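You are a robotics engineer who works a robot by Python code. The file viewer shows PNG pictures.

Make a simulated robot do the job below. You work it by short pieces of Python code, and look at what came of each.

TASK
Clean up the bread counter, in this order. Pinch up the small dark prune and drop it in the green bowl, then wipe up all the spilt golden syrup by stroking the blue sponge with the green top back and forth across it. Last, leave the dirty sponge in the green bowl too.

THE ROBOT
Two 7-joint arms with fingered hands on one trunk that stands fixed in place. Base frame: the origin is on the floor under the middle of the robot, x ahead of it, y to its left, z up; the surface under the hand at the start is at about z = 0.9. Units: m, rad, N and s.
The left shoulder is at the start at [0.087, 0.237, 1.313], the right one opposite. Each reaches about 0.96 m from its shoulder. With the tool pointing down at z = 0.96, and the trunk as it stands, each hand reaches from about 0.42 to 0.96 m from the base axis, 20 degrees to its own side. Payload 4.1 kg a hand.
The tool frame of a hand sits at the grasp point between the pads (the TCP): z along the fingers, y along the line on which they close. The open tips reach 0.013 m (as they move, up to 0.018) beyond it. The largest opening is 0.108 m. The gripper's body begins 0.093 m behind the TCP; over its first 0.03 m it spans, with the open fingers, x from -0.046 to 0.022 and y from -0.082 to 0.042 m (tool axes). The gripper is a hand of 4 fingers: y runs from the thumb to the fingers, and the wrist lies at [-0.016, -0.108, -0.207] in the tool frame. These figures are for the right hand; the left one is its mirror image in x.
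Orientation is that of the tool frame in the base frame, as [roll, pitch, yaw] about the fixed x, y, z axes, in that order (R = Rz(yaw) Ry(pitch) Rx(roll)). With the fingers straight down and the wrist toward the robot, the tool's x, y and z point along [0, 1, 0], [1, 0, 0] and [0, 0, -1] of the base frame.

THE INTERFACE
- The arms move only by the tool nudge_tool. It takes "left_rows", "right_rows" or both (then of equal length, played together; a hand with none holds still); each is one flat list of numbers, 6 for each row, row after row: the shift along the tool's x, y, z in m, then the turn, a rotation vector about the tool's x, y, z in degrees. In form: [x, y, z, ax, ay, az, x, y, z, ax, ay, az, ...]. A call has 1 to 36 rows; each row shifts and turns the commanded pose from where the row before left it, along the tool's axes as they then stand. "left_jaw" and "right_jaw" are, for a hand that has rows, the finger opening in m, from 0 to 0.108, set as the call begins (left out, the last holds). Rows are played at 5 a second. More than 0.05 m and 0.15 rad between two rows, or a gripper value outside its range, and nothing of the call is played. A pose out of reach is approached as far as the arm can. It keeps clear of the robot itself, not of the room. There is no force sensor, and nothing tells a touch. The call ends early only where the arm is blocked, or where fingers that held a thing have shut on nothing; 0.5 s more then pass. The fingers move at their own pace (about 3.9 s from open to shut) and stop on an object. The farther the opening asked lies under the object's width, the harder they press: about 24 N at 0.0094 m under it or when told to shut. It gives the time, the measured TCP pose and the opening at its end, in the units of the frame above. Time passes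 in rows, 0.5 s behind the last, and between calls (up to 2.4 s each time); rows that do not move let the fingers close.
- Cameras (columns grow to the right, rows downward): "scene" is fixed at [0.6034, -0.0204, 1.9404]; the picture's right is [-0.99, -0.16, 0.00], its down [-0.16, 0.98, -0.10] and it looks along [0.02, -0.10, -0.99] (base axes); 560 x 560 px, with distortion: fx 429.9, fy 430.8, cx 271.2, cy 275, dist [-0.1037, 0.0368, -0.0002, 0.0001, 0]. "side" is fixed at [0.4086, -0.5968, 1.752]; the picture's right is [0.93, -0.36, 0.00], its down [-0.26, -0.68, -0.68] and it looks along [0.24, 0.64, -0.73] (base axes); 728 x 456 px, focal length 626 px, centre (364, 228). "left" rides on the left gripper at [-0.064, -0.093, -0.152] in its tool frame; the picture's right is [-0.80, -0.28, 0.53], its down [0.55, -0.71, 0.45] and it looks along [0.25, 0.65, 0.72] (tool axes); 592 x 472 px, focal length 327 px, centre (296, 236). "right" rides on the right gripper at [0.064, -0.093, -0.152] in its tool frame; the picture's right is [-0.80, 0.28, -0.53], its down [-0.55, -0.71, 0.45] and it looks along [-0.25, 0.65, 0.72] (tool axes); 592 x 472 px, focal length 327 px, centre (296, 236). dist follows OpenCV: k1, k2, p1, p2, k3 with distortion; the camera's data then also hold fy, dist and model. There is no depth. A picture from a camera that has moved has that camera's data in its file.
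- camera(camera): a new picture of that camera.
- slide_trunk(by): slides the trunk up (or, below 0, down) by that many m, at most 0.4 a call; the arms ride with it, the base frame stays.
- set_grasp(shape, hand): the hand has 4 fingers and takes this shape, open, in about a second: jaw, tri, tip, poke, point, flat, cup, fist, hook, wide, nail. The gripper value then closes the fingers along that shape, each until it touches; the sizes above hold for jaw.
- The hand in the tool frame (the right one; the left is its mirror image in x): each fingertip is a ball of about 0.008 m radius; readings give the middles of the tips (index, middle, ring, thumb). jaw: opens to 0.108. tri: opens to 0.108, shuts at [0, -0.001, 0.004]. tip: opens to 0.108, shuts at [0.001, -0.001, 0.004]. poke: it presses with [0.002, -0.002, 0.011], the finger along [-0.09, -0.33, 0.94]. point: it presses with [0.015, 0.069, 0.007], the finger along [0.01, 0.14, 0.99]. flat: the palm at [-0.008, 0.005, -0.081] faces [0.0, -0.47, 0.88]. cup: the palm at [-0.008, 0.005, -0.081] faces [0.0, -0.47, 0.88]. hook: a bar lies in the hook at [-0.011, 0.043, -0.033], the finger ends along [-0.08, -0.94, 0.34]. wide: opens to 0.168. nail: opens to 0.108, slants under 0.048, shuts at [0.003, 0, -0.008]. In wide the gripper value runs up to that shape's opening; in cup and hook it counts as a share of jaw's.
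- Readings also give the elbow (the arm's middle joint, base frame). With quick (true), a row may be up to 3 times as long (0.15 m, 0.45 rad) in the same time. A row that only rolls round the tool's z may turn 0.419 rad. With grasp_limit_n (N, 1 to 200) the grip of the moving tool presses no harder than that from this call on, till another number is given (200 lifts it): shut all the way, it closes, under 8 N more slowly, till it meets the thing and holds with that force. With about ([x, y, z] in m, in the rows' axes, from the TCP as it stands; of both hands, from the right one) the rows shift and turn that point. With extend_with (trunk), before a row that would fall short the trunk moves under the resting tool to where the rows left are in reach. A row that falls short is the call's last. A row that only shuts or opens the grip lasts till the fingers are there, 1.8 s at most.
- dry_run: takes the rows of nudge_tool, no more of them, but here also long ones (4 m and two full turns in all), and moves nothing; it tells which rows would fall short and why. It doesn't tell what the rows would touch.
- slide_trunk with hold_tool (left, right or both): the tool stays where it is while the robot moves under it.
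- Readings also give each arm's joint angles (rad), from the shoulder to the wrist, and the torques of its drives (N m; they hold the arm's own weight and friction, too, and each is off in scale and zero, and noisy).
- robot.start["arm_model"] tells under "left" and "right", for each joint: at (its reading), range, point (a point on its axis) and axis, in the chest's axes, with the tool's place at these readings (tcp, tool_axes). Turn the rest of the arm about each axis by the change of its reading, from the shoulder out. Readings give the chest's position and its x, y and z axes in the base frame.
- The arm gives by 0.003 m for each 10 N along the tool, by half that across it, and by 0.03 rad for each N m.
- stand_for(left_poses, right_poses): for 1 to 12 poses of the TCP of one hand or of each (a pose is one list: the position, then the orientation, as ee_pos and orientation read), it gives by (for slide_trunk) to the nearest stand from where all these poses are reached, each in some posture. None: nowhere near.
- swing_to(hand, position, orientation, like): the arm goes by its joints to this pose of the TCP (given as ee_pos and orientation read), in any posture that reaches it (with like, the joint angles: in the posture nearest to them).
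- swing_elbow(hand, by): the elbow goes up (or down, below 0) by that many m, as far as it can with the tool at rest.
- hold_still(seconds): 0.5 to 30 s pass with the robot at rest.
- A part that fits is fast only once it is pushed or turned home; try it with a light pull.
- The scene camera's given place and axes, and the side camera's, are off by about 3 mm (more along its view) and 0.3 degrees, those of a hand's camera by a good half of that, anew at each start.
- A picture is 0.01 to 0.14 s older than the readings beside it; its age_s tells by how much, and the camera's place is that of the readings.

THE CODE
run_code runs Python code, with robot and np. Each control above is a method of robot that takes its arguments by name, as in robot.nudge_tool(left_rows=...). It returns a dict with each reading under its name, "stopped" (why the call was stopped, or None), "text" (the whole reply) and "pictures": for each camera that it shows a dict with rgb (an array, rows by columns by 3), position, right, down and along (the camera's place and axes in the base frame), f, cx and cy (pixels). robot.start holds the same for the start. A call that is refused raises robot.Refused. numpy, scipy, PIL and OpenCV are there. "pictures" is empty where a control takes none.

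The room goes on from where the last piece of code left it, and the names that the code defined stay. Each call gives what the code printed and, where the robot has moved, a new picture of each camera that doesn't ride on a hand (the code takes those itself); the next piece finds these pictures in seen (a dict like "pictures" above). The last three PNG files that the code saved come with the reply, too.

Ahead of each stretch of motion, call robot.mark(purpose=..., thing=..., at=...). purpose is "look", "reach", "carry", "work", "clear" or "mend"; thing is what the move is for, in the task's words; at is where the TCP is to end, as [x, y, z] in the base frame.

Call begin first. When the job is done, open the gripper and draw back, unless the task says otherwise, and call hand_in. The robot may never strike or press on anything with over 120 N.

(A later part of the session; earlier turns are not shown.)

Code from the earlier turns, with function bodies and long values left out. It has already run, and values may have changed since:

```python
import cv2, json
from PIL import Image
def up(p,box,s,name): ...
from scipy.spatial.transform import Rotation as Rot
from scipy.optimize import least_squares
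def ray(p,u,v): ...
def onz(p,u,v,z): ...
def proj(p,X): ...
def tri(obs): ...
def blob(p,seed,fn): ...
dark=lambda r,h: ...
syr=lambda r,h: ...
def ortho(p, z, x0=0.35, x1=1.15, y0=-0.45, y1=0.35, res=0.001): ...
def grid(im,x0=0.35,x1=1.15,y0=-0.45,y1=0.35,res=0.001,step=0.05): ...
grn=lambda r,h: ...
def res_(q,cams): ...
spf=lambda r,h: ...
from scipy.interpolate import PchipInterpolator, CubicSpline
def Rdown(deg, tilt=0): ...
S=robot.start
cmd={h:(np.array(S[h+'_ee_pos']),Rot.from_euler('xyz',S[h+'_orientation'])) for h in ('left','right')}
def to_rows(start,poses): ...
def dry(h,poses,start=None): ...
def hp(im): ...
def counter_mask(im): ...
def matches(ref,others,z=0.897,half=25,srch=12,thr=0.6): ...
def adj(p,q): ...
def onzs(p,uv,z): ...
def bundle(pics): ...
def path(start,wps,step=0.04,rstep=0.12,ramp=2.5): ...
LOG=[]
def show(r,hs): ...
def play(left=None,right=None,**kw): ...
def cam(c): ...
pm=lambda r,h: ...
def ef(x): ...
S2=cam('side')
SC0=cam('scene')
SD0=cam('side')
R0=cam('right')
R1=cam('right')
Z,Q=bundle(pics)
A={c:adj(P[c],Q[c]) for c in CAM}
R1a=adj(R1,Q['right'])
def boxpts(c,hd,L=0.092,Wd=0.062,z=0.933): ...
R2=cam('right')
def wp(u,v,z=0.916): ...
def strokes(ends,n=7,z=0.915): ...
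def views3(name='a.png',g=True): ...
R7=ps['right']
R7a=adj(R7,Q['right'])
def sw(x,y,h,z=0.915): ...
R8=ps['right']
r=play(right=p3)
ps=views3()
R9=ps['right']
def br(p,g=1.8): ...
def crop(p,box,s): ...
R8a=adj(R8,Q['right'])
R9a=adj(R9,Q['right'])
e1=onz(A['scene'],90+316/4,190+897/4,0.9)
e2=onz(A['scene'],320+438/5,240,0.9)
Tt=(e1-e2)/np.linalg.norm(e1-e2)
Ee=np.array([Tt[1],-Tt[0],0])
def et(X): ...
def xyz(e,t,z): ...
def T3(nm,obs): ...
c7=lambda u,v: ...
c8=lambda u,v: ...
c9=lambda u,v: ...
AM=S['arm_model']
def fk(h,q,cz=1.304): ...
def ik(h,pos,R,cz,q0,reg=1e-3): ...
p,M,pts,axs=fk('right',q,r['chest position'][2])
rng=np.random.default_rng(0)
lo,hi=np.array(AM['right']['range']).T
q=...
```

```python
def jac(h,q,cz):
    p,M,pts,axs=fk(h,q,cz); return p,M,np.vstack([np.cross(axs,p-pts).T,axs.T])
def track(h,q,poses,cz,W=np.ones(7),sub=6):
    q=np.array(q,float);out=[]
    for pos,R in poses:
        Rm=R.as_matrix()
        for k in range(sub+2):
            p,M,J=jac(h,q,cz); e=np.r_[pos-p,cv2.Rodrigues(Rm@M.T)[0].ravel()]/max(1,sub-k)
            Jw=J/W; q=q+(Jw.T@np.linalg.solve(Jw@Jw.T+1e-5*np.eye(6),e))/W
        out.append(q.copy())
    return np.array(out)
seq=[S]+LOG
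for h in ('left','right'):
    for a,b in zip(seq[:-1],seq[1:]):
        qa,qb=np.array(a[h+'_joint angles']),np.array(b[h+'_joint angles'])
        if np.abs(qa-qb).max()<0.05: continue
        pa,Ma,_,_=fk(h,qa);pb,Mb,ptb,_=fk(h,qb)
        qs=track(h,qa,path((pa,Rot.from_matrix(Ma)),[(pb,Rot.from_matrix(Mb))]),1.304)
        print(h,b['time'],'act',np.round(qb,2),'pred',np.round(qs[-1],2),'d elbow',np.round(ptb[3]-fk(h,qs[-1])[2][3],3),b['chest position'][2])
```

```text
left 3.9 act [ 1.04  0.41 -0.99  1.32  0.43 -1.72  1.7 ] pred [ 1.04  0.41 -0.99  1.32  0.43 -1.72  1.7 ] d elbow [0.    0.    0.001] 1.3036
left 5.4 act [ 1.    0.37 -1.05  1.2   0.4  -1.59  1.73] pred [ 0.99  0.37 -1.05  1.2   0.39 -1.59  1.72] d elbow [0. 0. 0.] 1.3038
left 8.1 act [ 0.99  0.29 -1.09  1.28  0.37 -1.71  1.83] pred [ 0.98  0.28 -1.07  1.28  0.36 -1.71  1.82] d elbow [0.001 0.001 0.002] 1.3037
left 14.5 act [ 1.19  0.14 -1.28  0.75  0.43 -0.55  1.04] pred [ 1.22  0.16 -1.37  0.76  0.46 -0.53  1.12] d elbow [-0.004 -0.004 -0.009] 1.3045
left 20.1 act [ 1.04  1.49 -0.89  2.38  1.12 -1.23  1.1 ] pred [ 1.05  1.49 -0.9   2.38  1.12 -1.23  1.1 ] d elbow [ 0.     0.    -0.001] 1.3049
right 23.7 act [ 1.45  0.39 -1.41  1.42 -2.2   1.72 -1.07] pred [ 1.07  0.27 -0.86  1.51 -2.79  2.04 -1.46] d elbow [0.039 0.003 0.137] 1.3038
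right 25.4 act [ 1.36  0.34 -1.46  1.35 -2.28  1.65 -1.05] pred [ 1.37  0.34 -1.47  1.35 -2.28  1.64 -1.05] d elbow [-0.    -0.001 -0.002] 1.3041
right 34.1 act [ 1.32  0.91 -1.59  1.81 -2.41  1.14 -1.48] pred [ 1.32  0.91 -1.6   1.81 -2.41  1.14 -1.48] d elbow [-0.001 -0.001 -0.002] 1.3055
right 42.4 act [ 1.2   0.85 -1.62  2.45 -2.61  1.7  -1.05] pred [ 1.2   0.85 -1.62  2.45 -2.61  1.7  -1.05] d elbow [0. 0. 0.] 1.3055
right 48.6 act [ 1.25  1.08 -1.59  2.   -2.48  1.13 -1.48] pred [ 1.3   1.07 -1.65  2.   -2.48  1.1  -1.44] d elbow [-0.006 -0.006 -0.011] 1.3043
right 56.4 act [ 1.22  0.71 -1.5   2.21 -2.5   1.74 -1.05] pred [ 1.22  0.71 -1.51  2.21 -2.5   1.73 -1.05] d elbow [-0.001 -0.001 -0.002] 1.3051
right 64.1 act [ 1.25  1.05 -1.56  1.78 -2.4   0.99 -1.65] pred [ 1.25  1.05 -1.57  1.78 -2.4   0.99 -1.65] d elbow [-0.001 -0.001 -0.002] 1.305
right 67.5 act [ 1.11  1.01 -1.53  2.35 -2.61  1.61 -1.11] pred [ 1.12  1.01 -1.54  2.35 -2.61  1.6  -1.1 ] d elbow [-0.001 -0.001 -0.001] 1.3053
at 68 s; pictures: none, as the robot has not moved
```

```python
BOX={'counter':([0.401,-2,0.855],[1.0,0.74,0.9]),'mid':([0.445,-2,0.465],[1,0.74,0.5]),'bot':([0.433,-2,0.06],[1,0.74,0.092]),
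     'div':([0.433,0.26,0.09],[1,0.282,0.86]),'div2':([0.433,-0.21,0.09],[1,-0.17,0.86]),'wall':([-2,0.745,0],[2,1,3]),
     'bask':([0.5,-0.8,0.9],[0.9,0.12,1.02]),'plates':([0.5,-0.2,0.49],[0.9,0.25,0.62])}
def spheres(h,q,cz):
    p,M,pts,axs=fk(h,q,cz); out=[]; mx=np.array([1 if h=='right' else -1,1,1])
    tl=lambda *v:p+M@(np.array(v)*mx)
    def cap(nm,a,b,r,n=6):
        for s_ in np.linspace(0,1,n): out.append((nm,a+(b-a)*s_,r))
    cap('upper',pts[1],pts[3],0.06,12); cap('elbow',pts[3]-0.035*axs[3],pts[3]+0.035*axs[3],0.062,3)
    cap('fore',pts[3],pts[4],0.045,3); cap('fore',pts[4],pts[5]-0.055*axs[5],0.042,9); cap('wrist',pts[5]-0.065*axs[5],pts[5]+0.01*axs[5],0.05,4)
    cap('hand',pts[5],tl(-0.01,-0.005,-0.08),0.045); cap('cam',tl(0.064,-0.093,-0.152),tl(0.07,-0.108,-0.168),0.022,2)
    cap('sponge',tl(-0.04,0,-0.005),tl(0.025,0,-0.005),0.025,3)
    return out
def clear(q,cz,skip=()):
    sp_=[s_ for s_ in spheres('right',q,cz) if s_[0] not in skip]; Xb=np.array([s_[1] for s_ in sp_]);X=et(Xb); rad=np.array([s_[2] for s_ in sp_]); best=(9,'','')
    for k,(a,b) in BOX.items():
        d=np.linalg.norm(np.maximum(0,np.maximum(a-X,X-b)),axis=1)-rad; i=d.argmin(); best=min(best,(round(float(d[i]),3),sp_[i][0],k))
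    Ls=spheres('left',qL,cz); XL=np.array([s_[1] for s_ in Ls]); rl=np.array([s_[2] for s_ in Ls])
    d=np.linalg.norm(Xb[:,None]-XL[None],axis=2)-rad[:,None]-rl[None]; i,j=np.unravel_index(d.argmin(),d.shape)
    best=min(best,(round(float(d.min()),3),sp_[i][0],'L'+Ls[j][0]))
    d=np.hypot(np.maximum(0,np.hypot(Xb[:,0],Xb[:,1])-0.3),np.maximum(0,Xb[:,2]-0.25))-rad; i=d.argmin()
    return min(best,(round(float(d[i]),3),sp_[i][0],'base'))
qL=np.array(r['left_joint angles']); q0=np.array(r['right_joint angles'])
def swing_eval(qa,qb,cz):
    pa,pb=fk('right',qa,cz)[0],fk('right',qb,cz)[0]; dev=0;zmin=9;cl=(9,);tilt=0
    for s_ in np.linspace(0,1,21):
        q=qa+(qb-qa)*s_; p,M,_,_=fk('right',q,cz); w=np.clip((p-pa)@(pb-pa)/((pb-pa)@(pb-pa)),0,1)
        dev=max(dev,np.linalg.norm(p-pa-w*(pb-pa))); zmin=min(zmin,p[2]); cl=min(cl,clear(q,cz)); tilt=max(tilt,np.degrees(np.arccos(-M[2,2])))
    return round(dev,3),round(min(pa[2],pb[2])-zmin,3),cl,round(tilt)
for lp,lh in ((xyz(0.44,0.26,0.99),0),(xyz(0.36,0.34,0.99),15),(xyz(0.28,0.40,0.98),20)):
    lift=path(cmd['right'],[(cmd['right'][0]+[0.003,0.005,0.035],Rdown(-18)),(lp,Rdown(lh))])
    qa=track('right',q0,lift,1.305)[-1]; print('lift',np.round(qa,2))
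    for tp,th in ((xyz(0.27,0.40,0.92),25),(xyz(0.22,0.45,0.95),35),(xyz(0.22,0.38,0.85),35)):
      for j3 in (-0.3,-0.7):
        qb,e=ik('right',tp,Rdown(th),1.305,np.array([0.7,-0.1,j3,1.6,-0.2,-1.3,0.5]),1e-3)
        print('  ',et(tp),th,np.round(qb,2),round(e,4),'elb',np.round(et(fk('right',qb,1.305)[2][3]),2),swing_eval(qa,qb,1.305))
```

```text
lift [ 1.33  0.96 -1.46  2.24 -2.4   1.4  -1.44]
code32:29: RuntimeWarning: invalid value encountered in arccos
  dev=max(dev,np.linalg.norm(p-pa-w*(pb-pa))); zmin=min(zmin,p[2]); cl=min(cl,clear(q,cz)); tilt=max(tilt,np.degrees(np.arccos(-M[2,2])))
   [0.27 0.4  0.92] 25 [ 0.23 -0.14 -0.84  1.95 -0.22 -1.62  0.43] 0.0 elb [0.23 0.01 0.94] (np.float64(0.389), np.float64(-0.0), (-0.027, 'elbow', 'bask'), 141)
   [0.27 0.4  0.92] 25 [ 0.35 -0.   -0.95  1.98 -0.1  -1.64  0.63] 0.0 elb [0.3  0.01 0.95] (np.float64(0.37), np.float64(0.0), (-0.031, 'elbow', 'bask'), 135)
   [0.22 0.45 0.95] 35 [ 0.37 -0.21 -0.88  1.86 -0.1  -1.64  0.4 ] 0.0 elb [0.24 0.06 0.97] (np.float64(0.359), np.float64(-0.0), (-0.019, 'elbow', 'bask'), 141)
   [0.22 0.45 0.95] 35 [ 0.46 -0.12 -0.95  1.88 -0.01 -1.64  0.54] 0.0 elb [0.28 0.07 0.97] (np.float64(0.347), np.float64(-0.0), (-0.018, 'elbow', 'bask'), 136)
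   [0.22 0.38 0.85] 35 [ 0.13 -0.04 -0.98  1.91 -0.17 -1.42  0.41] 0.0 elb [ 0.24 -0.04  0.93] (np.float64(0.362), np.float64(0.0), (-0.035, 'elbow', 'bask'), 132)
   [0.22 0.38 0.85] 35 [ 0.22  0.04 -1.06  1.92 -0.12 -1.43  0.55] 0.0 elb [ 0.28 -0.04  0.93] (np.float64(0.35), np.float64(-0.0), (-0.036, 'elbow', 'bask'), 128)
lift [ 1.39  0.71 -1.46  2.11 -2.39  1.34 -1.58]
   [0.27 0.4  0.92] 25 [ 0.23 -0.14 -0.84  1.95 -0.22 -1.62  0.43] 0.0 elb [0.23 0.01 0.94] (np.float64(0.416), np.float64(0.0), (-0.011, 'elbow', 'bask'), 145)
   [0.27 0.4  0.92] 25 [ 0.35 -0.   -0.95  1.98 -0.1  -1.64  0.63] 0.0 elb [0.3  0.01 0.95] (np.float64(0.397), np.float64(-0.0), (-0.016, 'elbow', 'bask'), 139)
   [0.22 0.45 0.95] 35 [ 0.37 -0.21 -0.88  1.86 -0.1  -1.64  0.4 ] 0.0 elb [0.24 0.06 0.97] (np.float64(0.391), np.float64(0.0), (-0.024, 'sponge', 'Lcam'), 144)
   [0.22 0.45 0.95] 35 [ 0.46 -0.12 -0.95  1.88 -0.01 -1.64  0.54] 0.0 elb [0.28 0.07 0.97] (np.float64(0.379), np.float64(0.0), (-0.022, 'sponge', 'Lcam'), 140)
   [0.22 0.38 0.85] 35 [ 0.13 -0.04 -0.98  1.91 -0.17 -1.42  0.41] 0.0 elb [ 0.24 -0.04  0.93] (np.float64(0.376), np.float64(0.0), (-0.022, 'elbow', 'bask'), 136)
   [0.22 0.38 0.85] 35 [ 0.22  0.04 -1.06  1.92 -0.12 -1.43  0.55] 0.0 elb [ 0.28 -0.04  0.93] (np.float64(0.364), np.float64(0.0), (-0.023, 'elbow', 'bask'), 132)
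lift [ 1.41  0.45 -1.44  1.95 -2.39  1.38 -1.6 ]
   [0.27 0.4  0.92] 25 [ 0.23 -0.14 -0.84  1.95 -0.22 -1.62  0.43] 0.0 elb [0.23 0.01 0.94] (np.float64(0.411), np.float64(0.0), (-0.02, 'sponge', 'Lcam'), 147)
   [0.27 0.4  0.92] 25 [ 0.35 -0.   -0.95  1.98 -0.1  -1.64  0.63] 0.0 elb [0.3  0.01 0.95] (np.float64(0.391), np.float64(0.0), (-0.015, 'sponge', 'Lcam'), 141)
   [0.22 0.45 0.95] 35 [ 0.37 -0.21 -0.88  1.86 -0.1  -1.64  0.4 ] 0.0 elb [0.24 0.06 0.97] (np.float64(0.418), np.float64(0.0), (-0.029, 'sponge', 'Lcam'), 146)
   [0.22 0.45 0.95] 35 [ 0.46 -0.12 -0.95  1.88 -0.01 -1.64  0.54] 0.0 elb [0.28 0.07 0.97] (np.float64(0.406), np.float64(0.0), (-0.026, 'sponge', 'Lcam'), 142)
   [0.22 0.38 0.85] 35 [ 0.13 -0.04 -0.98  1.91 -0.17 -1.42  0.41] 0.0 elb [ 0.24 -0.04  0.93] (np.float64(0.365), np.float64(0.0), (0.002, 'elbow', 'bask'), 138)
   [0.22 0.38 0.85] 35 [ 0.22  0.04 -1.06  1.92 -0.12 -1.43  0.55] 0.0 elb [ 0.28 -0.04  0.93] (np.float64(0.353), np.float64(-0.0), (-0.001, 'elbow', 'bask'), 134)
at 68 s; pictures: none, as the robot has not moved
```

```python
for j4 in (0.05,0.2,0.3,0.4,0.5,0.6,0.75,0.9,1.1):
    q=q0.copy();q[3]=j4;pts=fk('right',q)[2]; d=pts[5]-pts[1]; print(j4,round(np.linalg.norm(d),3),round(np.linalg.norm(np.cross(pts[3]-pts[1],d))/np.linalg.norm(d),3),end=' | ')
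print()
def rep(nm,qs,cz,skip=()):
    qs=np.atleast_2d(qs); print(nm,'q',np.round(qs[-1],2),'elb',np.round(et(fk('right',qs[-1],cz)[2][3]),3),'clear',min(clear(q,cz,skip) for q in qs),'margin',np.round(np.minimum(qs-lo,hi-qs).min(0),2))
def E(e,t,z,h): return (xyz(e,t,z),Rdown(h))
for mid in (E(0.27,0.40,0.90,-45),E(0.25,0.28,0.90,-45),E(0.27,0.48,0.88,-30)):
    dn=path(cmd['right'],[(cmd['right'][0]+[0.0,0.008,0.035],Rdown(-22)),E(0.34,0.26,0.97,-35),mid,E(0.29,0.33,0.62,-45),E(0.31,0.21,0.53,-45)])
    qs=track('right',q0,dn,1.305); rep('down %d'%len(dn),qs,1.305)
    print(np.round(qs[::3],2))
    print('slide',min(clear(qs[-1],cz) for cz in np.arange(1.305,0.9,-0.02)))
    q2=track('right',qs[-1],path(E(0.31,0.21,0.13,-45),[E(0.445,0.215,0.107,-45)]),0.905); rep('shelf',q2,0.905,('sponge','hand'))
```

```text
0.05 0.716 0.031 | 0.2 0.715 0.037 | 0.3 0.712 0.05 | 0.4 0.707 0.065 | 0.5 0.701 0.08 | 0.6 0.692 0.097 | 0.75 0.677 0.121 | 0.9 0.657 0.145 | 1.1 0.626 0.176 | 
down 23 q [ 0.63  0.11 -1.77  1.02 -2.89  1.36 -0.65] elb [0.37  0.047 0.989] clear (0.001, 'sponge', 'bask') margin [ 1.75  0.4   0.8   0.14 -0.03 -0.11  1.89]
[[ 1.13  1.03 -1.52  2.36 -2.58  1.61 -1.11]
 [ 1.19  0.72 -1.4   2.29 -2.39  1.94 -0.9 ]
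 [ 1.21  0.36 -1.34  2.   -2.34  2.12 -0.76]
 [ 1.21  0.11 -1.34  1.56 -2.42  2.03 -0.81]
 [ 1.07  0.06 -1.47  1.38 -2.55  1.84 -0.8 ]
 [ 0.91  0.02 -1.58  1.18 -2.68  1.64 -0.8 ]
 [ 0.75  0.   -1.67  0.98 -2.8   1.44 -0.76]
 [ 0.64  0.1  -1.76  1.02 -2.88  1.36 -0.66]]
slide (-0.041, 'elbow', 'counter')
shelf q [ 0.67  0.19 -1.71  0.78 -2.85  1.05 -0.81] elb [0.404 0.041 0.603] clear (-0.012, 'fore', 'mid') margin [ 1.78  0.52  0.8   0.74 -0.03  0.67  2.19]
down 21 q [ 0.62  0.11 -1.76  1.02 -2.9   1.36 -0.66] elb [0.37  0.047 0.988] clear (0.001, 'sponge', 'bask') margin [ 1.76  0.38  0.8   0.14 -0.03 -0.2   1.89]
[[ 1.13  1.03 -1.52  2.36 -2.58  1.61 -1.11]
 [ 1.2   0.72 -1.4   2.28 -2.39  1.94 -0.91]
 [ 1.16  0.32 -1.36  2.04 -2.35  2.18 -0.67]
 [ 1.03  0.18 -1.5   1.81 -2.5   2.08 -0.6 ]
 [ 0.93  0.13 -1.59  1.48 -2.64  1.8  -0.7 ]
 [ 0.8  -0.01 -1.63  1.01 -2.77  1.49 -0.79]
 [ 0.66  0.07 -1.73  0.99 -2.87  1.37 -0.7 ]]
slide (-0.041, 'elbow', 'counter')
shelf q [ 0.67  0.19 -1.7   0.78 -2.85  1.05 -0.81] elb [0.404 0.04  0.603] clear (-0.012, 'fore', 'mid') margin [ 1.78  0.52  0.81  0.74 -0.03  0.67  2.19]
down 25 q [ 0.62  0.11 -1.76  1.02 -2.9   1.36 -0.66] elb [0.37  0.046 0.988] clear (0.001, 'sponge', 'bask') margin [ 1.69  0.38  0.8   0.14 -0.03 -0.08  1.89]
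[[ 1.13  1.03 -1.52  2.36 -2.58  1.61 -1.11]
 [ 1.19  0.71 -1.39  2.28 -2.38  1.96 -0.88]
 [ 1.23  0.37 -1.35  2.01 -2.35  2.08 -0.81]
 [ 1.27  0.16 -1.36  1.62 -2.42  1.92 -0.98]
 [ 1.22 -0.01 -1.41  1.24 -2.53  1.7  -1.1 ]
 [ 1.03 -0.02 -1.51  1.15 -2.63  1.63 -0.95]
 [ 0.86 -0.02 -1.6   1.05 -2.73  1.54 -0.82]
 [ 0.71  0.04 -1.7   1.01 -2.83  1.42 -0.73]
 [ 0.62  0.11 -1.76  1.02 -2.9   1.36 -0.66]]
slide (-0.041, 'elbow', 'counter')
shelf q [ 0.67  0.19 -1.7   0.78 -2.85  1.05 -0.81] elb [0.404 0.04  0.603] clear (-0.012, 'fore', 'mid') margin [ 1.78  0.52  0.81  0.74 -0.03  0.67  2.19]
at 68 s; pictures: none, as the robot has not moved
```

```python
def ik3(pos,R,cz,q0,j3):
    Rm=R.as_matrix()
    def f(q):
        p,M,_,_=fk('right',q,cz); return np.r_[p-pos,0.3*cv2.Rodrigues(M@Rm.T)[0].ravel(),0.3*(q[2]-j3)]
    s=least_squares(f,q0,bounds=(lo,hi),max_nfev=80); return s.x,np.linalg.norm(s.fun)
for nm,pos,hs,czs,seed in (('shelf',xyz(0.44,0.215,0.107),(-45,-35),(0.9,0.92,0.935),[0.8,0.1,-2,0.7,-2.4,1.0,-0.6]),('floor',xyz(0.385,0.215,0.017),(25,45,60),(0.83,0.85,0.865),[0.6,0.1,-2,0.7,-2.3,0.2,-2.0])):
  for hh in hs:
    for cz in czs:
      for j3 in (-2.0,-2.3,-2.5):
        q,e=ik3(pos,Rdown(hh),cz,np.array(seed),j3)
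        if e<1e-3: print(nm,hh,cz,np.round(q,2),np.round(et(fk('right',q,cz)[2][3]),3),clear(q,cz,('sponge','hand','cam')))
```

```text
shelf -45 0.9 [ 0.78  0.14 -2.    0.77 -2.62  1.01 -0.66] [0.404 0.075 0.617] (-0.004, 'fore', 'mid')
shelf -45 0.9 [ 0.86  0.05 -2.3   0.72 -2.37  0.92 -0.55] [0.388 0.106 0.629] (0.01, 'fore', 'mid')
shelf -45 0.9 [ 0.9  -0.02 -2.5   0.7  -2.2   0.85 -0.49] [0.374 0.123 0.635] (0.022, 'fore', 'mid')
shelf -45 0.92 [ 0.73  0.07 -2.    0.61 -2.61  0.93 -0.71] [0.376 0.075 0.622] (0.013, 'fore', 'mid')
shelf -45 0.92 [ 0.79  0.   -2.3   0.56 -2.35  0.86 -0.62] [0.363 0.097 0.63 ] (0.021, 'wrist', 'div')
shelf -45 0.92 [ 0.81 -0.05 -2.5   0.53 -2.18  0.8  -0.58] [0.353 0.108 0.634] (0.023, 'wrist', 'div')
shelf -45 0.935 [ 0.68  0.01 -2.    0.43 -2.6   0.85 -0.76] [0.348 0.076 0.625] (0.017, 'wrist', 'div')
shelf -45 0.935 [ 0.72 -0.05 -2.3   0.38 -2.32  0.79 -0.71] [0.337 0.089 0.629] (0.018, 'wrist', 'div')
shelf -45 0.935 [ 0.73 -0.08 -2.5   0.36 -2.13  0.75 -0.69] [0.329 0.094 0.63 ] (0.019, 'wrist', 'div')
shelf -35 0.9 [ 0.77  0.18 -2.    0.86 -2.75  0.98 -0.71] [0.417 0.064 0.618] (-0.01, 'fore', 'mid')
shelf -35 0.9 [ 0.87  0.08 -2.3   0.81 -2.53  0.9  -0.56] [0.4   0.101 0.633] (0.006, 'fore', 'mid')
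shelf -35 0.9 [ 0.91  0.01 -2.5   0.78 -2.38  0.84 -0.47] [0.383 0.122 0.639] (0.02, 'fore', 'mid')
shelf -35 0.92 [ 0.73  0.12 -2.    0.71 -2.75  0.91 -0.74] [0.392 0.065 0.624] (0.005, 'fore', 'mid')
shelf -35 0.92 [ 0.8   0.04 -2.3   0.66 -2.52  0.84 -0.61] [0.377 0.093 0.634] (0.018, 'fore', 'mid')
shelf -35 0.92 [ 0.83 -0.02 -2.5   0.63 -2.36  0.78 -0.55] [0.364 0.108 0.639] (0.029, 'fore', 'mid')
shelf -35 0.935 [ 0.69  0.07 -2.    0.57 -2.75  0.83 -0.77] [0.368 0.066 0.628] (0.019, 'fore', 'mid')
shelf -35 0.935 [ 0.74 -0.   -2.3   0.51 -2.5   0.77 -0.67] [0.355 0.086 0.634] (0.027, 'wrist', 'div')
shelf -35 0.935 [ 0.76 -0.05 -2.5   0.48 -2.33  0.73 -0.63] [0.345 0.096 0.637] (0.029, 'wrist', 'div')
floor 45 0.85 [ 0.61  0.28 -2.    0.55 -1.9  -0.26 -2.94] [ 0.416 -0.004  0.537] (-0.035, 'fore', 'mid')
floor 45 0.85 [ 0.67  0.23 -2.3   0.54 -1.57 -0.35 -2.97] [0.414 0.015 0.543] (-0.033, 'fore', 'mid')
floor 45 0.85 [ 0.7   0.19 -2.5   0.54 -1.38 -0.41 -2.96] [0.411 0.028 0.546] (-0.03, 'fore', 'mid')
floor 45 0.865 [ 0.59  0.2  -2.    0.4  -2.12 -0.28 -2.7 ] [0.39  0.009 0.542] (-0.023, 'fore', 'mid')
floor 45 0.865 [ 0.63  0.16 -2.3   0.38 -1.79 -0.35 -2.74] [0.386 0.019 0.544] (-0.025, 'fore', 'mid')
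floor 45 0.865 [ 0.65  0.13 -2.5   0.37 -1.58 -0.39 -2.74] [0.383 0.026 0.545] (-0.024, 'fore', 'mid')
floor 60 0.83 [ 0.7   0.32 -2.    0.68 -2.4  -0.24 -2.63] [0.444 0.013 0.541] (-0.045, 'fore', 'mid')
floor 60 0.83 [ 0.76  0.25 -2.3   0.63 -1.98 -0.35 -2.77] [0.437 0.035 0.546] (-0.045, 'fore', 'mid')
floor 60 0.83 [ 0.79  0.21 -2.5   0.61 -1.75 -0.42 -2.8 ] [0.431 0.049 0.549] (-0.044, 'fore', 'mid')
floor 60 0.85 [ 0.66  0.23 -2.    0.52 -2.55 -0.29 -2.47] [0.414 0.022 0.545] (-0.033, 'fore', 'mid')
floor 60 0.85 [ 0.7   0.18 -2.3   0.45 -2.16 -0.38 -2.57] [0.405 0.036 0.547] (-0.034, 'fore', 'mid')
floor 60 0.85 [ 0.72  0.14 -2.5   0.43 -1.93 -0.43 -2.6 ] [0.4   0.044 0.547] (-0.035, 'fore', 'mid')
floor 60 0.865 [ 0.62  0.14 -2.    0.32 -2.69 -0.37 -2.33] [0.377 0.031 0.545] (-0.022, 'fore', 'mid')
floor 60 0.865 [ 0.63  0.09 -2.3   0.25 -2.35 -0.44 -2.37] [0.367 0.037 0.542] (-0.017, 'fore', 'mid')
floor 60 0.865 [ 0.64  0.07 -2.5   0.22 -2.14 -0.47 -2.38] [0.362 0.038 0.541] (-0.012, 'fore', 'mid')
at 68 s; pictures: none, as the robot has not moved
```

```python
WR=np.array([-0.016,-0.108,-0.207])
def wpath(W,step=0.045,rstep=0.14,ramp=2):
    # W rows: wrist e,t,z, heading
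    W=np.array(W,float); f0=lambda w:(xyz(*w[:3])-Rdown(w[3]).apply(WR))
    s=np.r_[0,np.cumsum(np.maximum(np.linalg.norm(np.diff(W[:,:3],axis=0),axis=1)/step,np.radians(np.abs(np.diff(W[:,3])))/rstep))]
    f=PchipInterpolator(s,W,axis=0); ss=np.linspace(0,s[-1],600); D=f(ss); X=np.array([f0(w) for w in D])
    L=np.r_[0,np.cumsum(np.maximum(np.linalg.norm(np.diff(X,axis=0),axis=1)/step,np.radians(np.abs(np.diff(D[:,3])))/rstep))]
    N=1
    while True:
        k=np.arange(N)+.5; w=np.minimum(1,np.minimum((k+.3)/ramp,(N-k+.1)/ramp))
        if w.sum()>=L[-1]: break
        N+=1
    return [(f0(v),Rdown(v[3])) for v in f(np.interp(np.cumsum(w)/w.sum()*L[-1],L,ss))]
w0=np.r_[et(cmd['right'][0]+cmd['right'][1].apply(WR)),-20]; print(w0)
BOX['bask']=([0.53,-0.8,0.9],[0.9,0.12,1.02])
for wt,wz in ((0.16,0.72),(0.26,0.76),(0.36,0.84)):
    dn=wpath([w0,w0+[-0.005,0.01,0.035,0],[0.17,0.24,1.16,-22],[0.15,0.33,1.0,-35],[0.17,wt+0.03,wz+0.08,-80],[0.2,wt,wz,-180],[0.24,wt-0.03,wz,-315]])
    qs=track('right',q0,dn,1.305); rep('down %d'%len(dn),qs,1.305)
    for q in qs[::5]: print('    ',np.round(q,2),np.round(et(fk('right',q,1.305)[2][3]),2),clear(q,1.305))
for nm,pos,hs,czs,seeds in (('shelf',xyz(0.44,0.215,0.107),(-45,),(0.8,0.9),([0.1,0.1,-.8,1,-.5,-1.1,1.9],)),('floor',xyz(0.385,0.215,0.017),(35,50),(0.76,0.82),([0.1,0.2,-.8,1,0,-0.4,0.3],))):
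  for hh in hs:
    for cz in czs:
      for j3 in (-0.3,-0.6,-0.9,-1.2):
        for seed in seeds:
          q,e=ik3(pos,Rdown(hh),cz,np.array(seed),j3)
          if e<1e-3: print(nm,hh,cz,np.round(q,2),np.round(et(fk('right',q,cz)[2][3]),3),clear(q,cz,('sponge','hand','cam')))
```

```text
[  0.3674   0.0998   1.122  -20.    ]
down 49 q [-0.24 -0.23 -0.01  1.   -2.44  0.46  1.61] elb [ 0.118 -0.094  0.936] clear (0.005, 'elbow', 'counter') margin [ 0.91  0.17  0.99  0.15  0.07 -0.05  1.4 ]
     [ 1.14  1.03 -1.52  2.36 -2.57  1.61 -1.12] [ 0.61 -0.09  1.26] (0.012, 'sponge', 'counter')
     [ 1.2   0.38 -1.41  2.17 -2.44  2.05 -0.9 ] [0.51 0.12 1.19] (0.077, 'elbow', 'bask')
     [ 1.02  0.09 -1.51  1.52 -2.64  1.84 -0.88] [0.42 0.15 1.1 ] (0.071, 'elbow', 'bask')
     [ 0.65  0.17 -1.58  1.38 -2.78  1.8  -0.47] [0.4  0.04 1.  ] (0.02, 'elbow', 'counter')
     [ 0.37  0.21 -1.39  1.2  -2.75  1.73 -0.08] [ 0.35 -0.04  0.95] (0.007, 'elbow', 'counter')
     [ 0.18  0.15 -1.11  1.03 -2.67  1.6   0.27] [ 0.3  -0.08  0.93] (0.018, 'elbow', 'counter')
     [ 0.05  0.09 -0.84  0.95 -2.57  1.42  0.61] [ 0.25 -0.1   0.92] (0.053, 'elbow', 'counter')
     [-0.08  0.03 -0.6   0.96 -2.49  1.19  0.93] [ 0.21 -0.12  0.92] (0.094, 'elbow', 'counter')
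     [-0.17 -0.06 -0.37  0.97 -2.44  0.9   1.22] [ 0.17 -0.12  0.92] (0.139, 'elbow', 'counter')
     [-0.23 -0.18 -0.13  0.99 -2.43  0.59  1.49] [ 0.13 -0.1   0.93] (0.161, 'wrist', 'counter')
down 47 q [-0.1  -0.34  0.03  0.99 -2.78  0.51  1.91] elb [ 0.129 -0.029  0.943] clear (0.013, 'sponge', 'counter') margin [ 1.06  0.06  1.04  0.15  0.08 -0.05  1.09]
     [ 1.14  1.03 -1.52  2.36 -2.57  1.61 -1.12] [ 0.61 -0.09  1.26] (0.013, 'sponge', 'counter')
     [ 1.2   0.37 -1.41  2.17 -2.44  2.05 -0.9 ] [0.51 0.13 1.19] (0.077, 'elbow', 'bask')
     [ 1.01  0.08 -1.51  1.5  -2.65  1.83 -0.87] [0.41 0.15 1.1 ] (0.072, 'elbow', 'bask')
     [ 0.66  0.07 -1.45  1.19 -2.73  1.81 -0.44] [0.37 0.07 1.  ] (0.033, 'elbow', 'counter')
     [ 0.44  0.04 -1.21  1.01 -2.7   1.79 -0.02] [0.32 0.02 0.96] (0.028, 'elbow', 'counter')
     [ 0.28 -0.02 -0.94  0.87 -2.64  1.64  0.39] [ 0.28 -0.01  0.94] (0.041, 'elbow', 'counter')
     [ 0.15 -0.07 -0.69  0.87 -2.57  1.44  0.79] [ 0.24 -0.03  0.93] (0.069, 'elbow', 'counter')
     [ 0.04 -0.14 -0.47  0.9  -2.55  1.16  1.16] [ 0.2  -0.04  0.93] (0.105, 'elbow', 'counter')
     [-0.04 -0.22 -0.25  0.93 -2.59  0.83  1.51] [ 0.17 -0.04  0.93] (0.135, 'wrist', 'div')
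     [-0.09 -0.33  0.01  0.99 -2.76  0.53  1.89] [ 0.13 -0.03  0.94] (0.138, 'wrist', 'counter')
down 47 q [ 0.06 -0.44  0.01  1.08 -3.09  0.68  2.25] elb [0.138 0.032 0.961] clear (0.012, 'sponge', 'counter') margin [ 1.21 -0.04  1.05  0.15 -0.23 -0.05  0.75]
     [ 1.14  1.03 -1.52  2.36 -2.57  1.61 -1.12] [ 0.61 -0.09  1.26] (0.012, 'sponge', 'counter')
     [ 1.2   0.38 -1.41  2.17 -2.44  2.05 -0.9 ] [0.51 0.12 1.19] (0.077, 'elbow', 'bask')
     [ 1.01  0.07 -1.51  1.48 -2.65  1.83 -0.87] [0.41 0.15 1.1 ] (0.074, 'elbow', 'bask')
     [ 0.82 -0.05 -1.32  1.07 -2.66  1.9  -0.52] [0.35 0.14 1.04] (0.073, 'elbow', 'counter')
     [ 0.62 -0.1  -1.1   0.92 -2.64  1.93 -0.04] [0.32 0.1  1.  ] (0.061, 'fore', 'counter')
     [ 0.45 -0.15 -0.85  0.83 -2.61  1.8   0.44] [0.28 0.07 0.97] (0.06, 'elbow', 'counter')
     [ 0.31 -0.2  -0.62  0.86 -2.58  1.59  0.9 ] [0.24 0.04 0.96] (0.076, 'elbow', 'counter')
     [ 0.21 -0.26 -0.42  0.91 -2.62  1.29  1.32] [0.21 0.03 0.95] (0.098, 'wrist', 'counter')
     [ 0.13 -0.32 -0.24  0.97 -2.75  0.96  1.75] [0.18 0.03 0.95] (0.091, 'wrist', 'counter')
     [ 0.06 -0.43 -0.01  1.07 -3.07  0.69  2.22] [0.14 0.03 0.96] (0.079, 'wrist', 'counter')
shelf -45 0.8 [-0.09 -0.19 -0.3   1.22 -0.92 -1.01  1.46] [ 0.16  -0.064  0.425] (0.004, 'wrist', 'base')
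shelf -45 0.8 [-0.03  0.01 -0.6   1.25 -0.69 -1.18  1.64] [ 0.222 -0.099  0.417] (-0.002, 'wrist', 'base')
shelf -45 0.8 [ 0.09  0.2  -0.9   1.3  -0.46 -1.32  1.85] [ 0.295 -0.116  0.424] (-0.006, 'wrist', 'base')
shelf -45 0.8 [ 0.25  0.34 -1.2   1.35 -0.23 -1.41  2.08] [ 0.366 -0.109  0.445] (-0.011, 'elbow', 'mid')
shelf -45 0.9 [ 0.09 -0.15 -0.3   0.68 -1.07 -0.8   1.89] [ 0.215 -0.028  0.527] (-0.006, 'wrist', 'base')
shelf -45 0.9 [ 0.12 -0.04 -0.6   0.71 -0.81 -0.91  1.97] [ 0.243 -0.044  0.524] (-0.007, 'wrist', 'base')
shelf -45 0.9 [ 0.18  0.06 -0.9   0.76 -0.56 -1.    2.07] [ 0.278 -0.055  0.526] (-0.006, 'wrist', 'base')
shelf -45 0.9 [ 0.26  0.15 -1.2   0.81 -0.32 -1.07  2.21] [ 0.317 -0.055  0.533] (-0.005, 'wrist', 'base')
floor 35 0.76 [-0.15 -0.03 -0.3   1.38  0.26 -0.66 -0.54] [ 0.184 -0.123  0.378] (-0.023, 'fore', 'base')
floor 35 0.76 [-0.09  0.18 -0.6   1.37  0.17 -0.55 -0.11] [ 0.247 -0.163  0.38 ] (-0.028, 'fore', 'base')
floor 35 0.76 [ 0.02  0.36 -0.9   1.33 -0.01 -0.45  0.4 ] [ 0.316 -0.179  0.394] (-0.016, 'wrist', 'base')
floor 35 0.76 [ 0.17  0.49 -1.2   1.28 -0.26 -0.39  0.97] [ 0.382 -0.171  0.416] (-0.035, 'elbow', 'div2')
floor 35 0.82 [-0.05 -0.03 -0.3   1.09  0.36 -0.47 -0.62] [ 0.211 -0.097  0.437] (-0.003, 'fore', 'base')
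floor 35 0.82 [-0.01  0.12 -0.6   1.07  0.23 -0.35 -0.17] [ 0.254 -0.125  0.438] (-0.014, 'fore', 'base')
floor 35 0.82 [ 0.07  0.25 -0.9   1.   -0.09 -0.23  0.46] [ 0.302 -0.136  0.446] (-0.016, 'wrist', 'base')
floor 35 0.82 [ 0.22  0.37 -1.2   0.85 -0.89 -0.12  1.61] [ 0.363 -0.125  0.464] (-0.01, 'elbow', 'mid')
floor 50 0.76 [-0.1   0.02 -0.3   1.38  0.49 -0.79 -0.86] [ 0.213 -0.124  0.376] (-0.004, 'fore', 'base')
floor 50 0.76 [-0.04  0.23 -0.6   1.39  0.5  -0.64 -0.53] [ 0.275 -0.161  0.383] (0.002, 'fore', 'base')
floor 50 0.76 [ 0.07  0.4  -0.9   1.38  0.42 -0.48 -0.14] [ 0.34  -0.174  0.4  ] (-0.002, 'elbow', 'div2')
floor 50 0.76 [ 0.2   0.51 -1.2   1.33  0.18 -0.33  0.38] [ 0.397 -0.166  0.422] (-0.041, 'elbow', 'div2')
floor 50 0.82 [ 0.    0.02 -0.3   1.09  0.63 -0.62 -1.  ] [ 0.239 -0.095  0.437] (0.023, 'fore', 'base')
floor 50 0.82 [ 0.04  0.17 -0.6   1.1   0.65 -0.48 -0.71] [ 0.281 -0.121  0.441] (0.022, 'fore', 'base')
floor 50 0.82 [ 0.12  0.29 -0.9   1.09  0.58 -0.32 -0.33] [ 0.326 -0.132  0.451] (0.018, 'wrist', 'base')
floor 50 0.82 [ 0.22  0.37 -1.2   1.02  0.24 -0.15  0.27] [ 0.366 -0.127  0.465] (-0.012, 'elbow', 'mid')
at 68 s; pictures: none, as the robot has not moved
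```

```python
OCT=np.array([[np.cos(a),np.sin(a)] for a in np.arange(8)*np.pi/4])
def clr(h,q,cz,qo=None,skip=()):
    sp_=[s_ for s_ in spheres(h,q,cz) if s_[0] not in skip]; Xb=np.array([s_[1] for s_ in sp_]);X=et(Xb); rad=np.array([s_[2] for s_ in sp_]); best=(9,'','')
    for k,(a,b) in BOX.items():
        d=np.linalg.norm(np.maximum(0,np.maximum(a-X,X-b)),axis=1)-rad; i=d.argmin(); best=min(best,(round(float(d[i]),3),sp_[i][0],k))
    if qo is not None:
        Ls=spheres('left' if h=='right' else 'right',qo,cz); XL=np.array([s_[1] for s_ in Ls]); rl=np.array([s_[2] for s_ in Ls])
        d=np.linalg.norm(Xb[:,None]-XL[None],axis=2)-rad[:,None]-rl[None]; i,j=np.unravel_index(d.argmin(),d.shape)
        best=min(best,(round(float(d.min()),3),sp_[i][0],'other '+Ls[j][0]))
    d=np.hypot(np.maximum(0,(Xb[:,:2]@OCT.T).max(1)-0.275),np.maximum(0,Xb[:,2]-0.25))-rad; i=d.argmin()
    return min(best,(round(float(d[i]),3),sp_[i][0],'base'))
for qp in ([2.2,0.0,-1.5,1.3,-2.3,0.8,-1.5],[2.4,0.0,-1.5,1.3,-2.3,0.8,-1.5],[2.55,0.0,-1.5,1.3,-2.3,0.8,-1.5],[2.65,0.1,-1.5,1.5,-2.3,0.8,-1.5],[2.6,0.0,-1.0,1.6,-2.3,0.8,-1.5],[2.65,0.3,-1.5,1.5,-2.3,0.8,-1.5],[2.6,0.0,-2.1,1.3,-2.2,0.8,-1.5],[2.6,0.0,-2.25,1.5,-2.0,1.0,-1.5]):
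    qp=np.array(qp); p,M,pts,_=fk('right',qp)
    print(qp,'elb',np.round(et(pts[3]),2),'wr',np.round(pts[5],2),'tcp',np.round(p,2),'z',np.round(M[:,2],2),min(clr('right',qp,cz) for cz in np.arange(0.68,1.31,0.02)))
def El(e,t,z,h): return (xyz(e,t,z),Rdown(h))
g=(np.array([0.548,-0.132,0.92]),Rdown(-25))
a1=path(cmd['left'],[([0.555,-0.04,1.08],Rdown(-22)),(g[0]+[0,0,0.06],g[1]),g]); qs=track('left',qL,a1,1.305); print(np.round(qs[-1],2),np.round(np.minimum(qs-lo,hi-qs).min(0),2)); 
a2=path(g,[(g[0]+[-0.005,0.005,0.035],g[1]),El(0.33,0.28,0.96,-35),El(0.29,0.26,0.86,-45),El(0.31,0.22,0.73,-45)]); qs=track('left',qs[-1],a2,1.305); print(np.round(qs[-1],2),np.round(np.minimum(qs-lo,hi-qs).min(0),2))
dry('left',a1[3::4]+[g]+a2[::2])
print('slide',min(clr('left',qs[-1],cz) for cz in np.arange(0.714,1.31,0.02)))
a3=path(El(0.31,0.22,0.14,-45),[El(0.47,0.19,0.107,-45)]); qs=track('left',qs[-1],a3,0.714); print(np.round(qs[-1],2),min(clr('left',q,0.714,skip=('sponge',)) for q in qs))
for hh in (-110,-120,-130):
    a4=path(a3[-1],[El(0.34,0.21,0.125,-55),El(0.33,0.24,0.06,-100),El(0.375,0.24,0.017,hh),El(0.375,0.205,0.017,hh)]); q4=track('left',qs[-1],a4,0.714); print(hh,np.round(q4[-1],2),np.round(np.minimum(q4-lo,hi-q4).min(0),2),min(clr('left',q,0.714,skip=('sponge','hand')) for q in q4),np.round(et(fk('left',q4[-1],0.714)[2][3]),2))
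pz=lambda x:[float(v) for v in np.r_[x[0],x[1].as_euler('xyz')]]
print(robot.stand_for(left_poses=[pz(El(0.47,0.19,0.107,-45)),pz(El(0.375,0.22,0.017,-120))])['text'])
```

```text
[ 2.2  0.  -1.5  1.3 -2.3  0.8 -1.5] elb [0.29 0.24 1.5 ] wr [0.37 0.28 1.37] tcp [0.49 0.44 1.25] z [ 0.35  0.41 -0.84] (0.034, 'elbow', 'counter')
[ 2.4  0.  -1.5  1.3 -2.3  0.8 -1.5] elb [0.24 0.22 1.55] wr [0.32 0.29 1.42] tcp [0.46 0.46 1.33] z [ 0.48  0.43 -0.76] (0.071, 'sponge', 'wall')
[ 2.55  0.   -1.5   1.3  -2.3   0.8  -1.5 ] elb [0.2  0.2  1.58] wr [0.28 0.3  1.45] tcp [0.42 0.48 1.38] z [ 0.57  0.45 -0.69] (0.083, 'sponge', 'wall')
[ 2.65  0.1  -1.5   1.5  -2.3   0.8  -1.5 ] elb [0.2  0.16 1.62] wr [0.24 0.27 1.47] tcp [0.38 0.44 1.4 ] z [ 0.59  0.45 -0.67] (0.123, 'upper', 'counter')
[ 2.6  0.  -1.   1.6 -2.3  0.8 -1.5] elb [0.18 0.18 1.6 ] wr [0.07 0.26 1.5 ] tcp [0.09 0.48 1.42] z [ 0.12  0.67 -0.74] (0.122, 'upper', 'counter')
[ 2.65  0.3  -1.5   1.5  -2.3   0.8  -1.5 ] elb [0.25 0.12 1.66] wr [0.28 0.22 1.56] tcp [0.43 0.39 1.52] z [ 0.65  0.5  -0.57] (0.102, 'upper', 'counter')
[ 2.6  0.  -2.1  1.3 -2.2  0.8 -1.5] elb [0.2  0.19 1.59] wr [0.44 0.22 1.4 ] tcp [0.66 0.29 1.34] z [ 0.83 -0.05 -0.56] (0.045, 'sponge', 'wall')
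[ 2.6   0.   -2.25  1.5  -2.    1.   -1.5 ] elb [0.21 0.19 1.59] wr [0.44 0.16 1.34] tcp [0.66 0.14 1.27] z [ 0.72 -0.4  -0.56] (-0.014, 'sponge', 'counter')
[ 1.1   0.33 -1.49  1.82  0.43 -1.31  1.43] [1.73 0.73 1.07 0.12 1.75 0.49 1.57]
[ 0.69  0.44 -1.78  1.83 -0.1  -0.99  1.34] [1.84 0.74 0.78 0.14 2.39 0.58 1.56]
left every row is in reach
left fingertips at the last pose, as now bent (base frame): [[0.395, -0.085, 0.728], [0.377, -0.054, 0.782], [0.388, -0.04, 0.791], [0.354, -0.04, 0.728]]
slide (0.019, 'cam', 'base')
[ 0.81  0.07 -1.73  1.27  0.13 -0.78  1.27] (-0.009, 'wrist', 'div')
-110 [ 1.02  0.02 -2.35  0.93  0.21  0.29  0.85] [1.91 0.42 0.2  0.79 2.64 1.15 1.72] (-0.015, 'wrist', 'div') [0.15 0.4  0.49]
-120 [ 1.03 -0.04 -2.45  0.81  0.19  0.47  0.83] [1.91 0.36 0.11 0.72 2.67 1.15 1.72] (-0.031, 'wrist', 'div') [0.16 0.38 0.49]
-130 [ 1.03 -0.11 -2.54  0.66  0.16  0.65  0.8 ] [1.89 0.29 0.01 0.56 2.69 1.15 1.72] (-0.047, 'wrist', 'div') [0.17 0.36 0.48]
by: -0.7
at 71 s; pictures: scene, side
```

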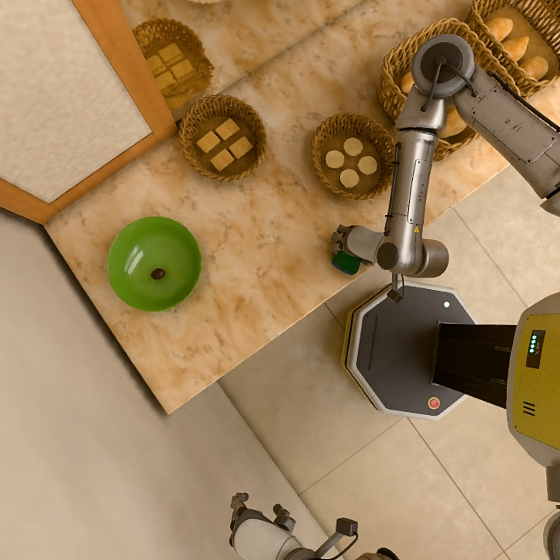

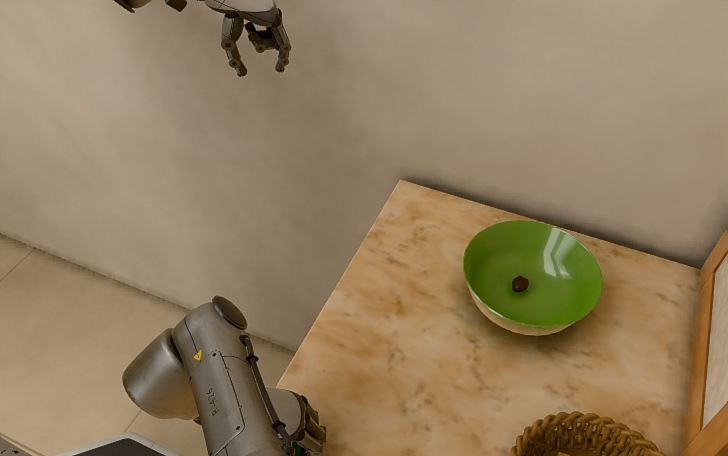

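```python
def overlay(pc,h,q,cz,s=2):
    im=cv2.resize(pc['rgb'],None,fx=s,fy=s,interpolation=cv2.INTER_CUBIC)
    for nm,X,rad in spheres(h,q,cz):
        u,v=proj(pc,X)[0]*s; cv2.circle(im,(int(u),int(v)),int(s*pc['f']*rad/((X-pc['position'])@pc['along'])),(255,0,0) if nm=='wrist' else (0,255,0),1)
    return im
def spheres(h,q,cz):
    p,M,pts,axs=fk(h,q,cz); out=[]; sg=1 if h=='right' else -1; mx=np.array([sg,1,1])
    tl=lambda *v:p+M@(np.array(v)*mx)
    def cap(nm,a,b,r,n=6):
        for s_ in np.linspace(0,1,n): out.append((nm,a+(b-a)*s_,r))
    a6=axs[5]*sg
    cap('upper',pts[1],pts[3],0.06,12); cap('elbow',pts[3]-0.035*axs[3],pts[3]+0.035*axs[3],0.062,3)
    cap('fore',pts[3],pts[4],0.045,3); cap('fore',pts[4],pts[5]-0.045*a6,0.04,9); cap('wrist',pts[5]-0.055*a6,pts[5]+0.01*a6,0.045,4)
    cap('hand',pts[5],tl(-0.01,-0.005,-0.08),0.04); cap('cam',tl(0.064,-0.093,-0.152),tl(0.07,-0.108,-0.168),0.022,2)
    cap('sponge',tl(-0.04,0,-0.005),tl(0.025,0,-0.005),0.025,3)
    return out
qq=np.array(LOG[1]['left_joint angles'])
Image.fromarray(overlay(adj(S2,Q['side']),'left',qq,1.304)).save('a.png')
Image.fromarray(overlay(adj(ps['side'],Q['side']),'right',q0,1.305)).save('b.png')
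qd=qs[-1]
for cz in (0.70,0.66,0.62):
  q3=track('left',qd,path(El(0.31,0.22,0.14,-45),[El(0.46,0.2,0.107,-45)]),cz); print(cz,'shelf',np.round(q3[-1],2),clr('left',q3[-1],cz,skip=('sponge','hand')))
  for hh in (30,45,55):
    a4=path(El(0.46,0.2,0.107,-45),[El(0.35,0.21,0.125,-30),El(0.36,0.25,0.10,hh-10),El(0.40,0.245,0.017,hh),El(0.40,0.2,0.017,hh)]); q4=track('left',q3[-1],a4,cz); print('  ',hh,np.round(q4[-1],2),np.round(np.minimum(q4-lo,hi-q4).min(0),2),min(clr('left',q,cz,skip=('sponge','hand')) for q in q4[2:]),clr('left',q4[-1],cz,skip=('sponge','hand')),np.round(et(fk('left',q4[-1],cz)[2][3]),2))
```

```text
0.7 shelf [ 0.82  0.12 -1.72  1.37  0.14 -0.82  1.27] (0.039, 'wrist', 'div')
   30 [ 0.44 -0.25 -1.52  0.8  -0.14 -1.4   2.15] [1.59 0.15 0.85 0.77 2.69 0.4  0.85] (-0.04, 'fore', 'base') (-0.04, 'fore', 'base') [0.08 0.22 0.37]
   45 [ 0.45 -0.38 -1.45  0.6  -0.09 -1.44  2.31] [1.56 0.02 0.85 0.56 2.67 0.28 0.69] (-0.034, 'fore', 'base') (-0.034, 'fore', 'base') [0.1  0.19 0.39]
   55 [ 0.49 -0.5  -1.4   0.37 -0.03 -1.41  2.43] [ 1.54 -0.1   0.85  0.33  2.67  0.21  0.57] (-0.021, 'fore', 'base') (-0.02, 'fore', 'base') [0.13 0.16 0.41]
0.66 shelf [ 0.87  0.16 -1.7   1.5   0.18 -0.91  1.26] (0.039, 'wrist', 'div')
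   30 [ 0.47 -0.18 -1.52  1.02 -0.1  -1.55  2.12] [1.63 0.22 0.86 0.66 2.7  0.28 0.88] (-0.04, 'fore', 'base') (-0.04, 'fore', 'base') [0.07 0.25 0.33]
   45 [ 0.46 -0.29 -1.43  0.87 -0.08 -1.62  2.28] [1.61 0.11 0.86 0.66 2.7  0.16 0.72] (-0.04, 'fore', 'base') (-0.04, 'fore', 'base') [0.09 0.22 0.34]
   55 [ 0.47 -0.36 -1.37  0.74 -0.06 -1.65  2.39] [1.58 0.04 0.86 0.66 2.7  0.1  0.61] (-0.038, 'fore', 'base') (-0.037, 'fore', 'base') [0.11 0.2  0.35]
0.62 shelf [ 0.92  0.19 -1.67  1.62  0.24 -0.99  1.25] (0.039, 'wrist', 'div')
   30 [ 0.52 -0.14 -1.52  1.19 -0.06 -1.68  2.11] [1.67 0.26 0.88 0.55 2.65 0.18 0.89] (-0.045, 'fore', 'base') (-0.045, 'fore', 'base') [0.08 0.28 0.29]
   45 [ 0.49 -0.23 -1.43  1.06 -0.05 -1.77  2.26] [1.65 0.17 0.88 0.55 2.65 0.05 0.74] (-0.045, 'fore', 'base') (-0.045, 'fore', 'base') [0.09 0.24 0.3 ]
   55 [ 0.49 -0.3  -1.37  0.96 -0.03 -1.8   2.37] [ 1.63  0.1   0.88  0.55  2.65 -0.02  0.63] (-0.045, 'fore', 'base') (-0.045, 'fore', 'base') [0.1  0.22 0.3 ]
at 71 s; pictures: a.png, b.png
```

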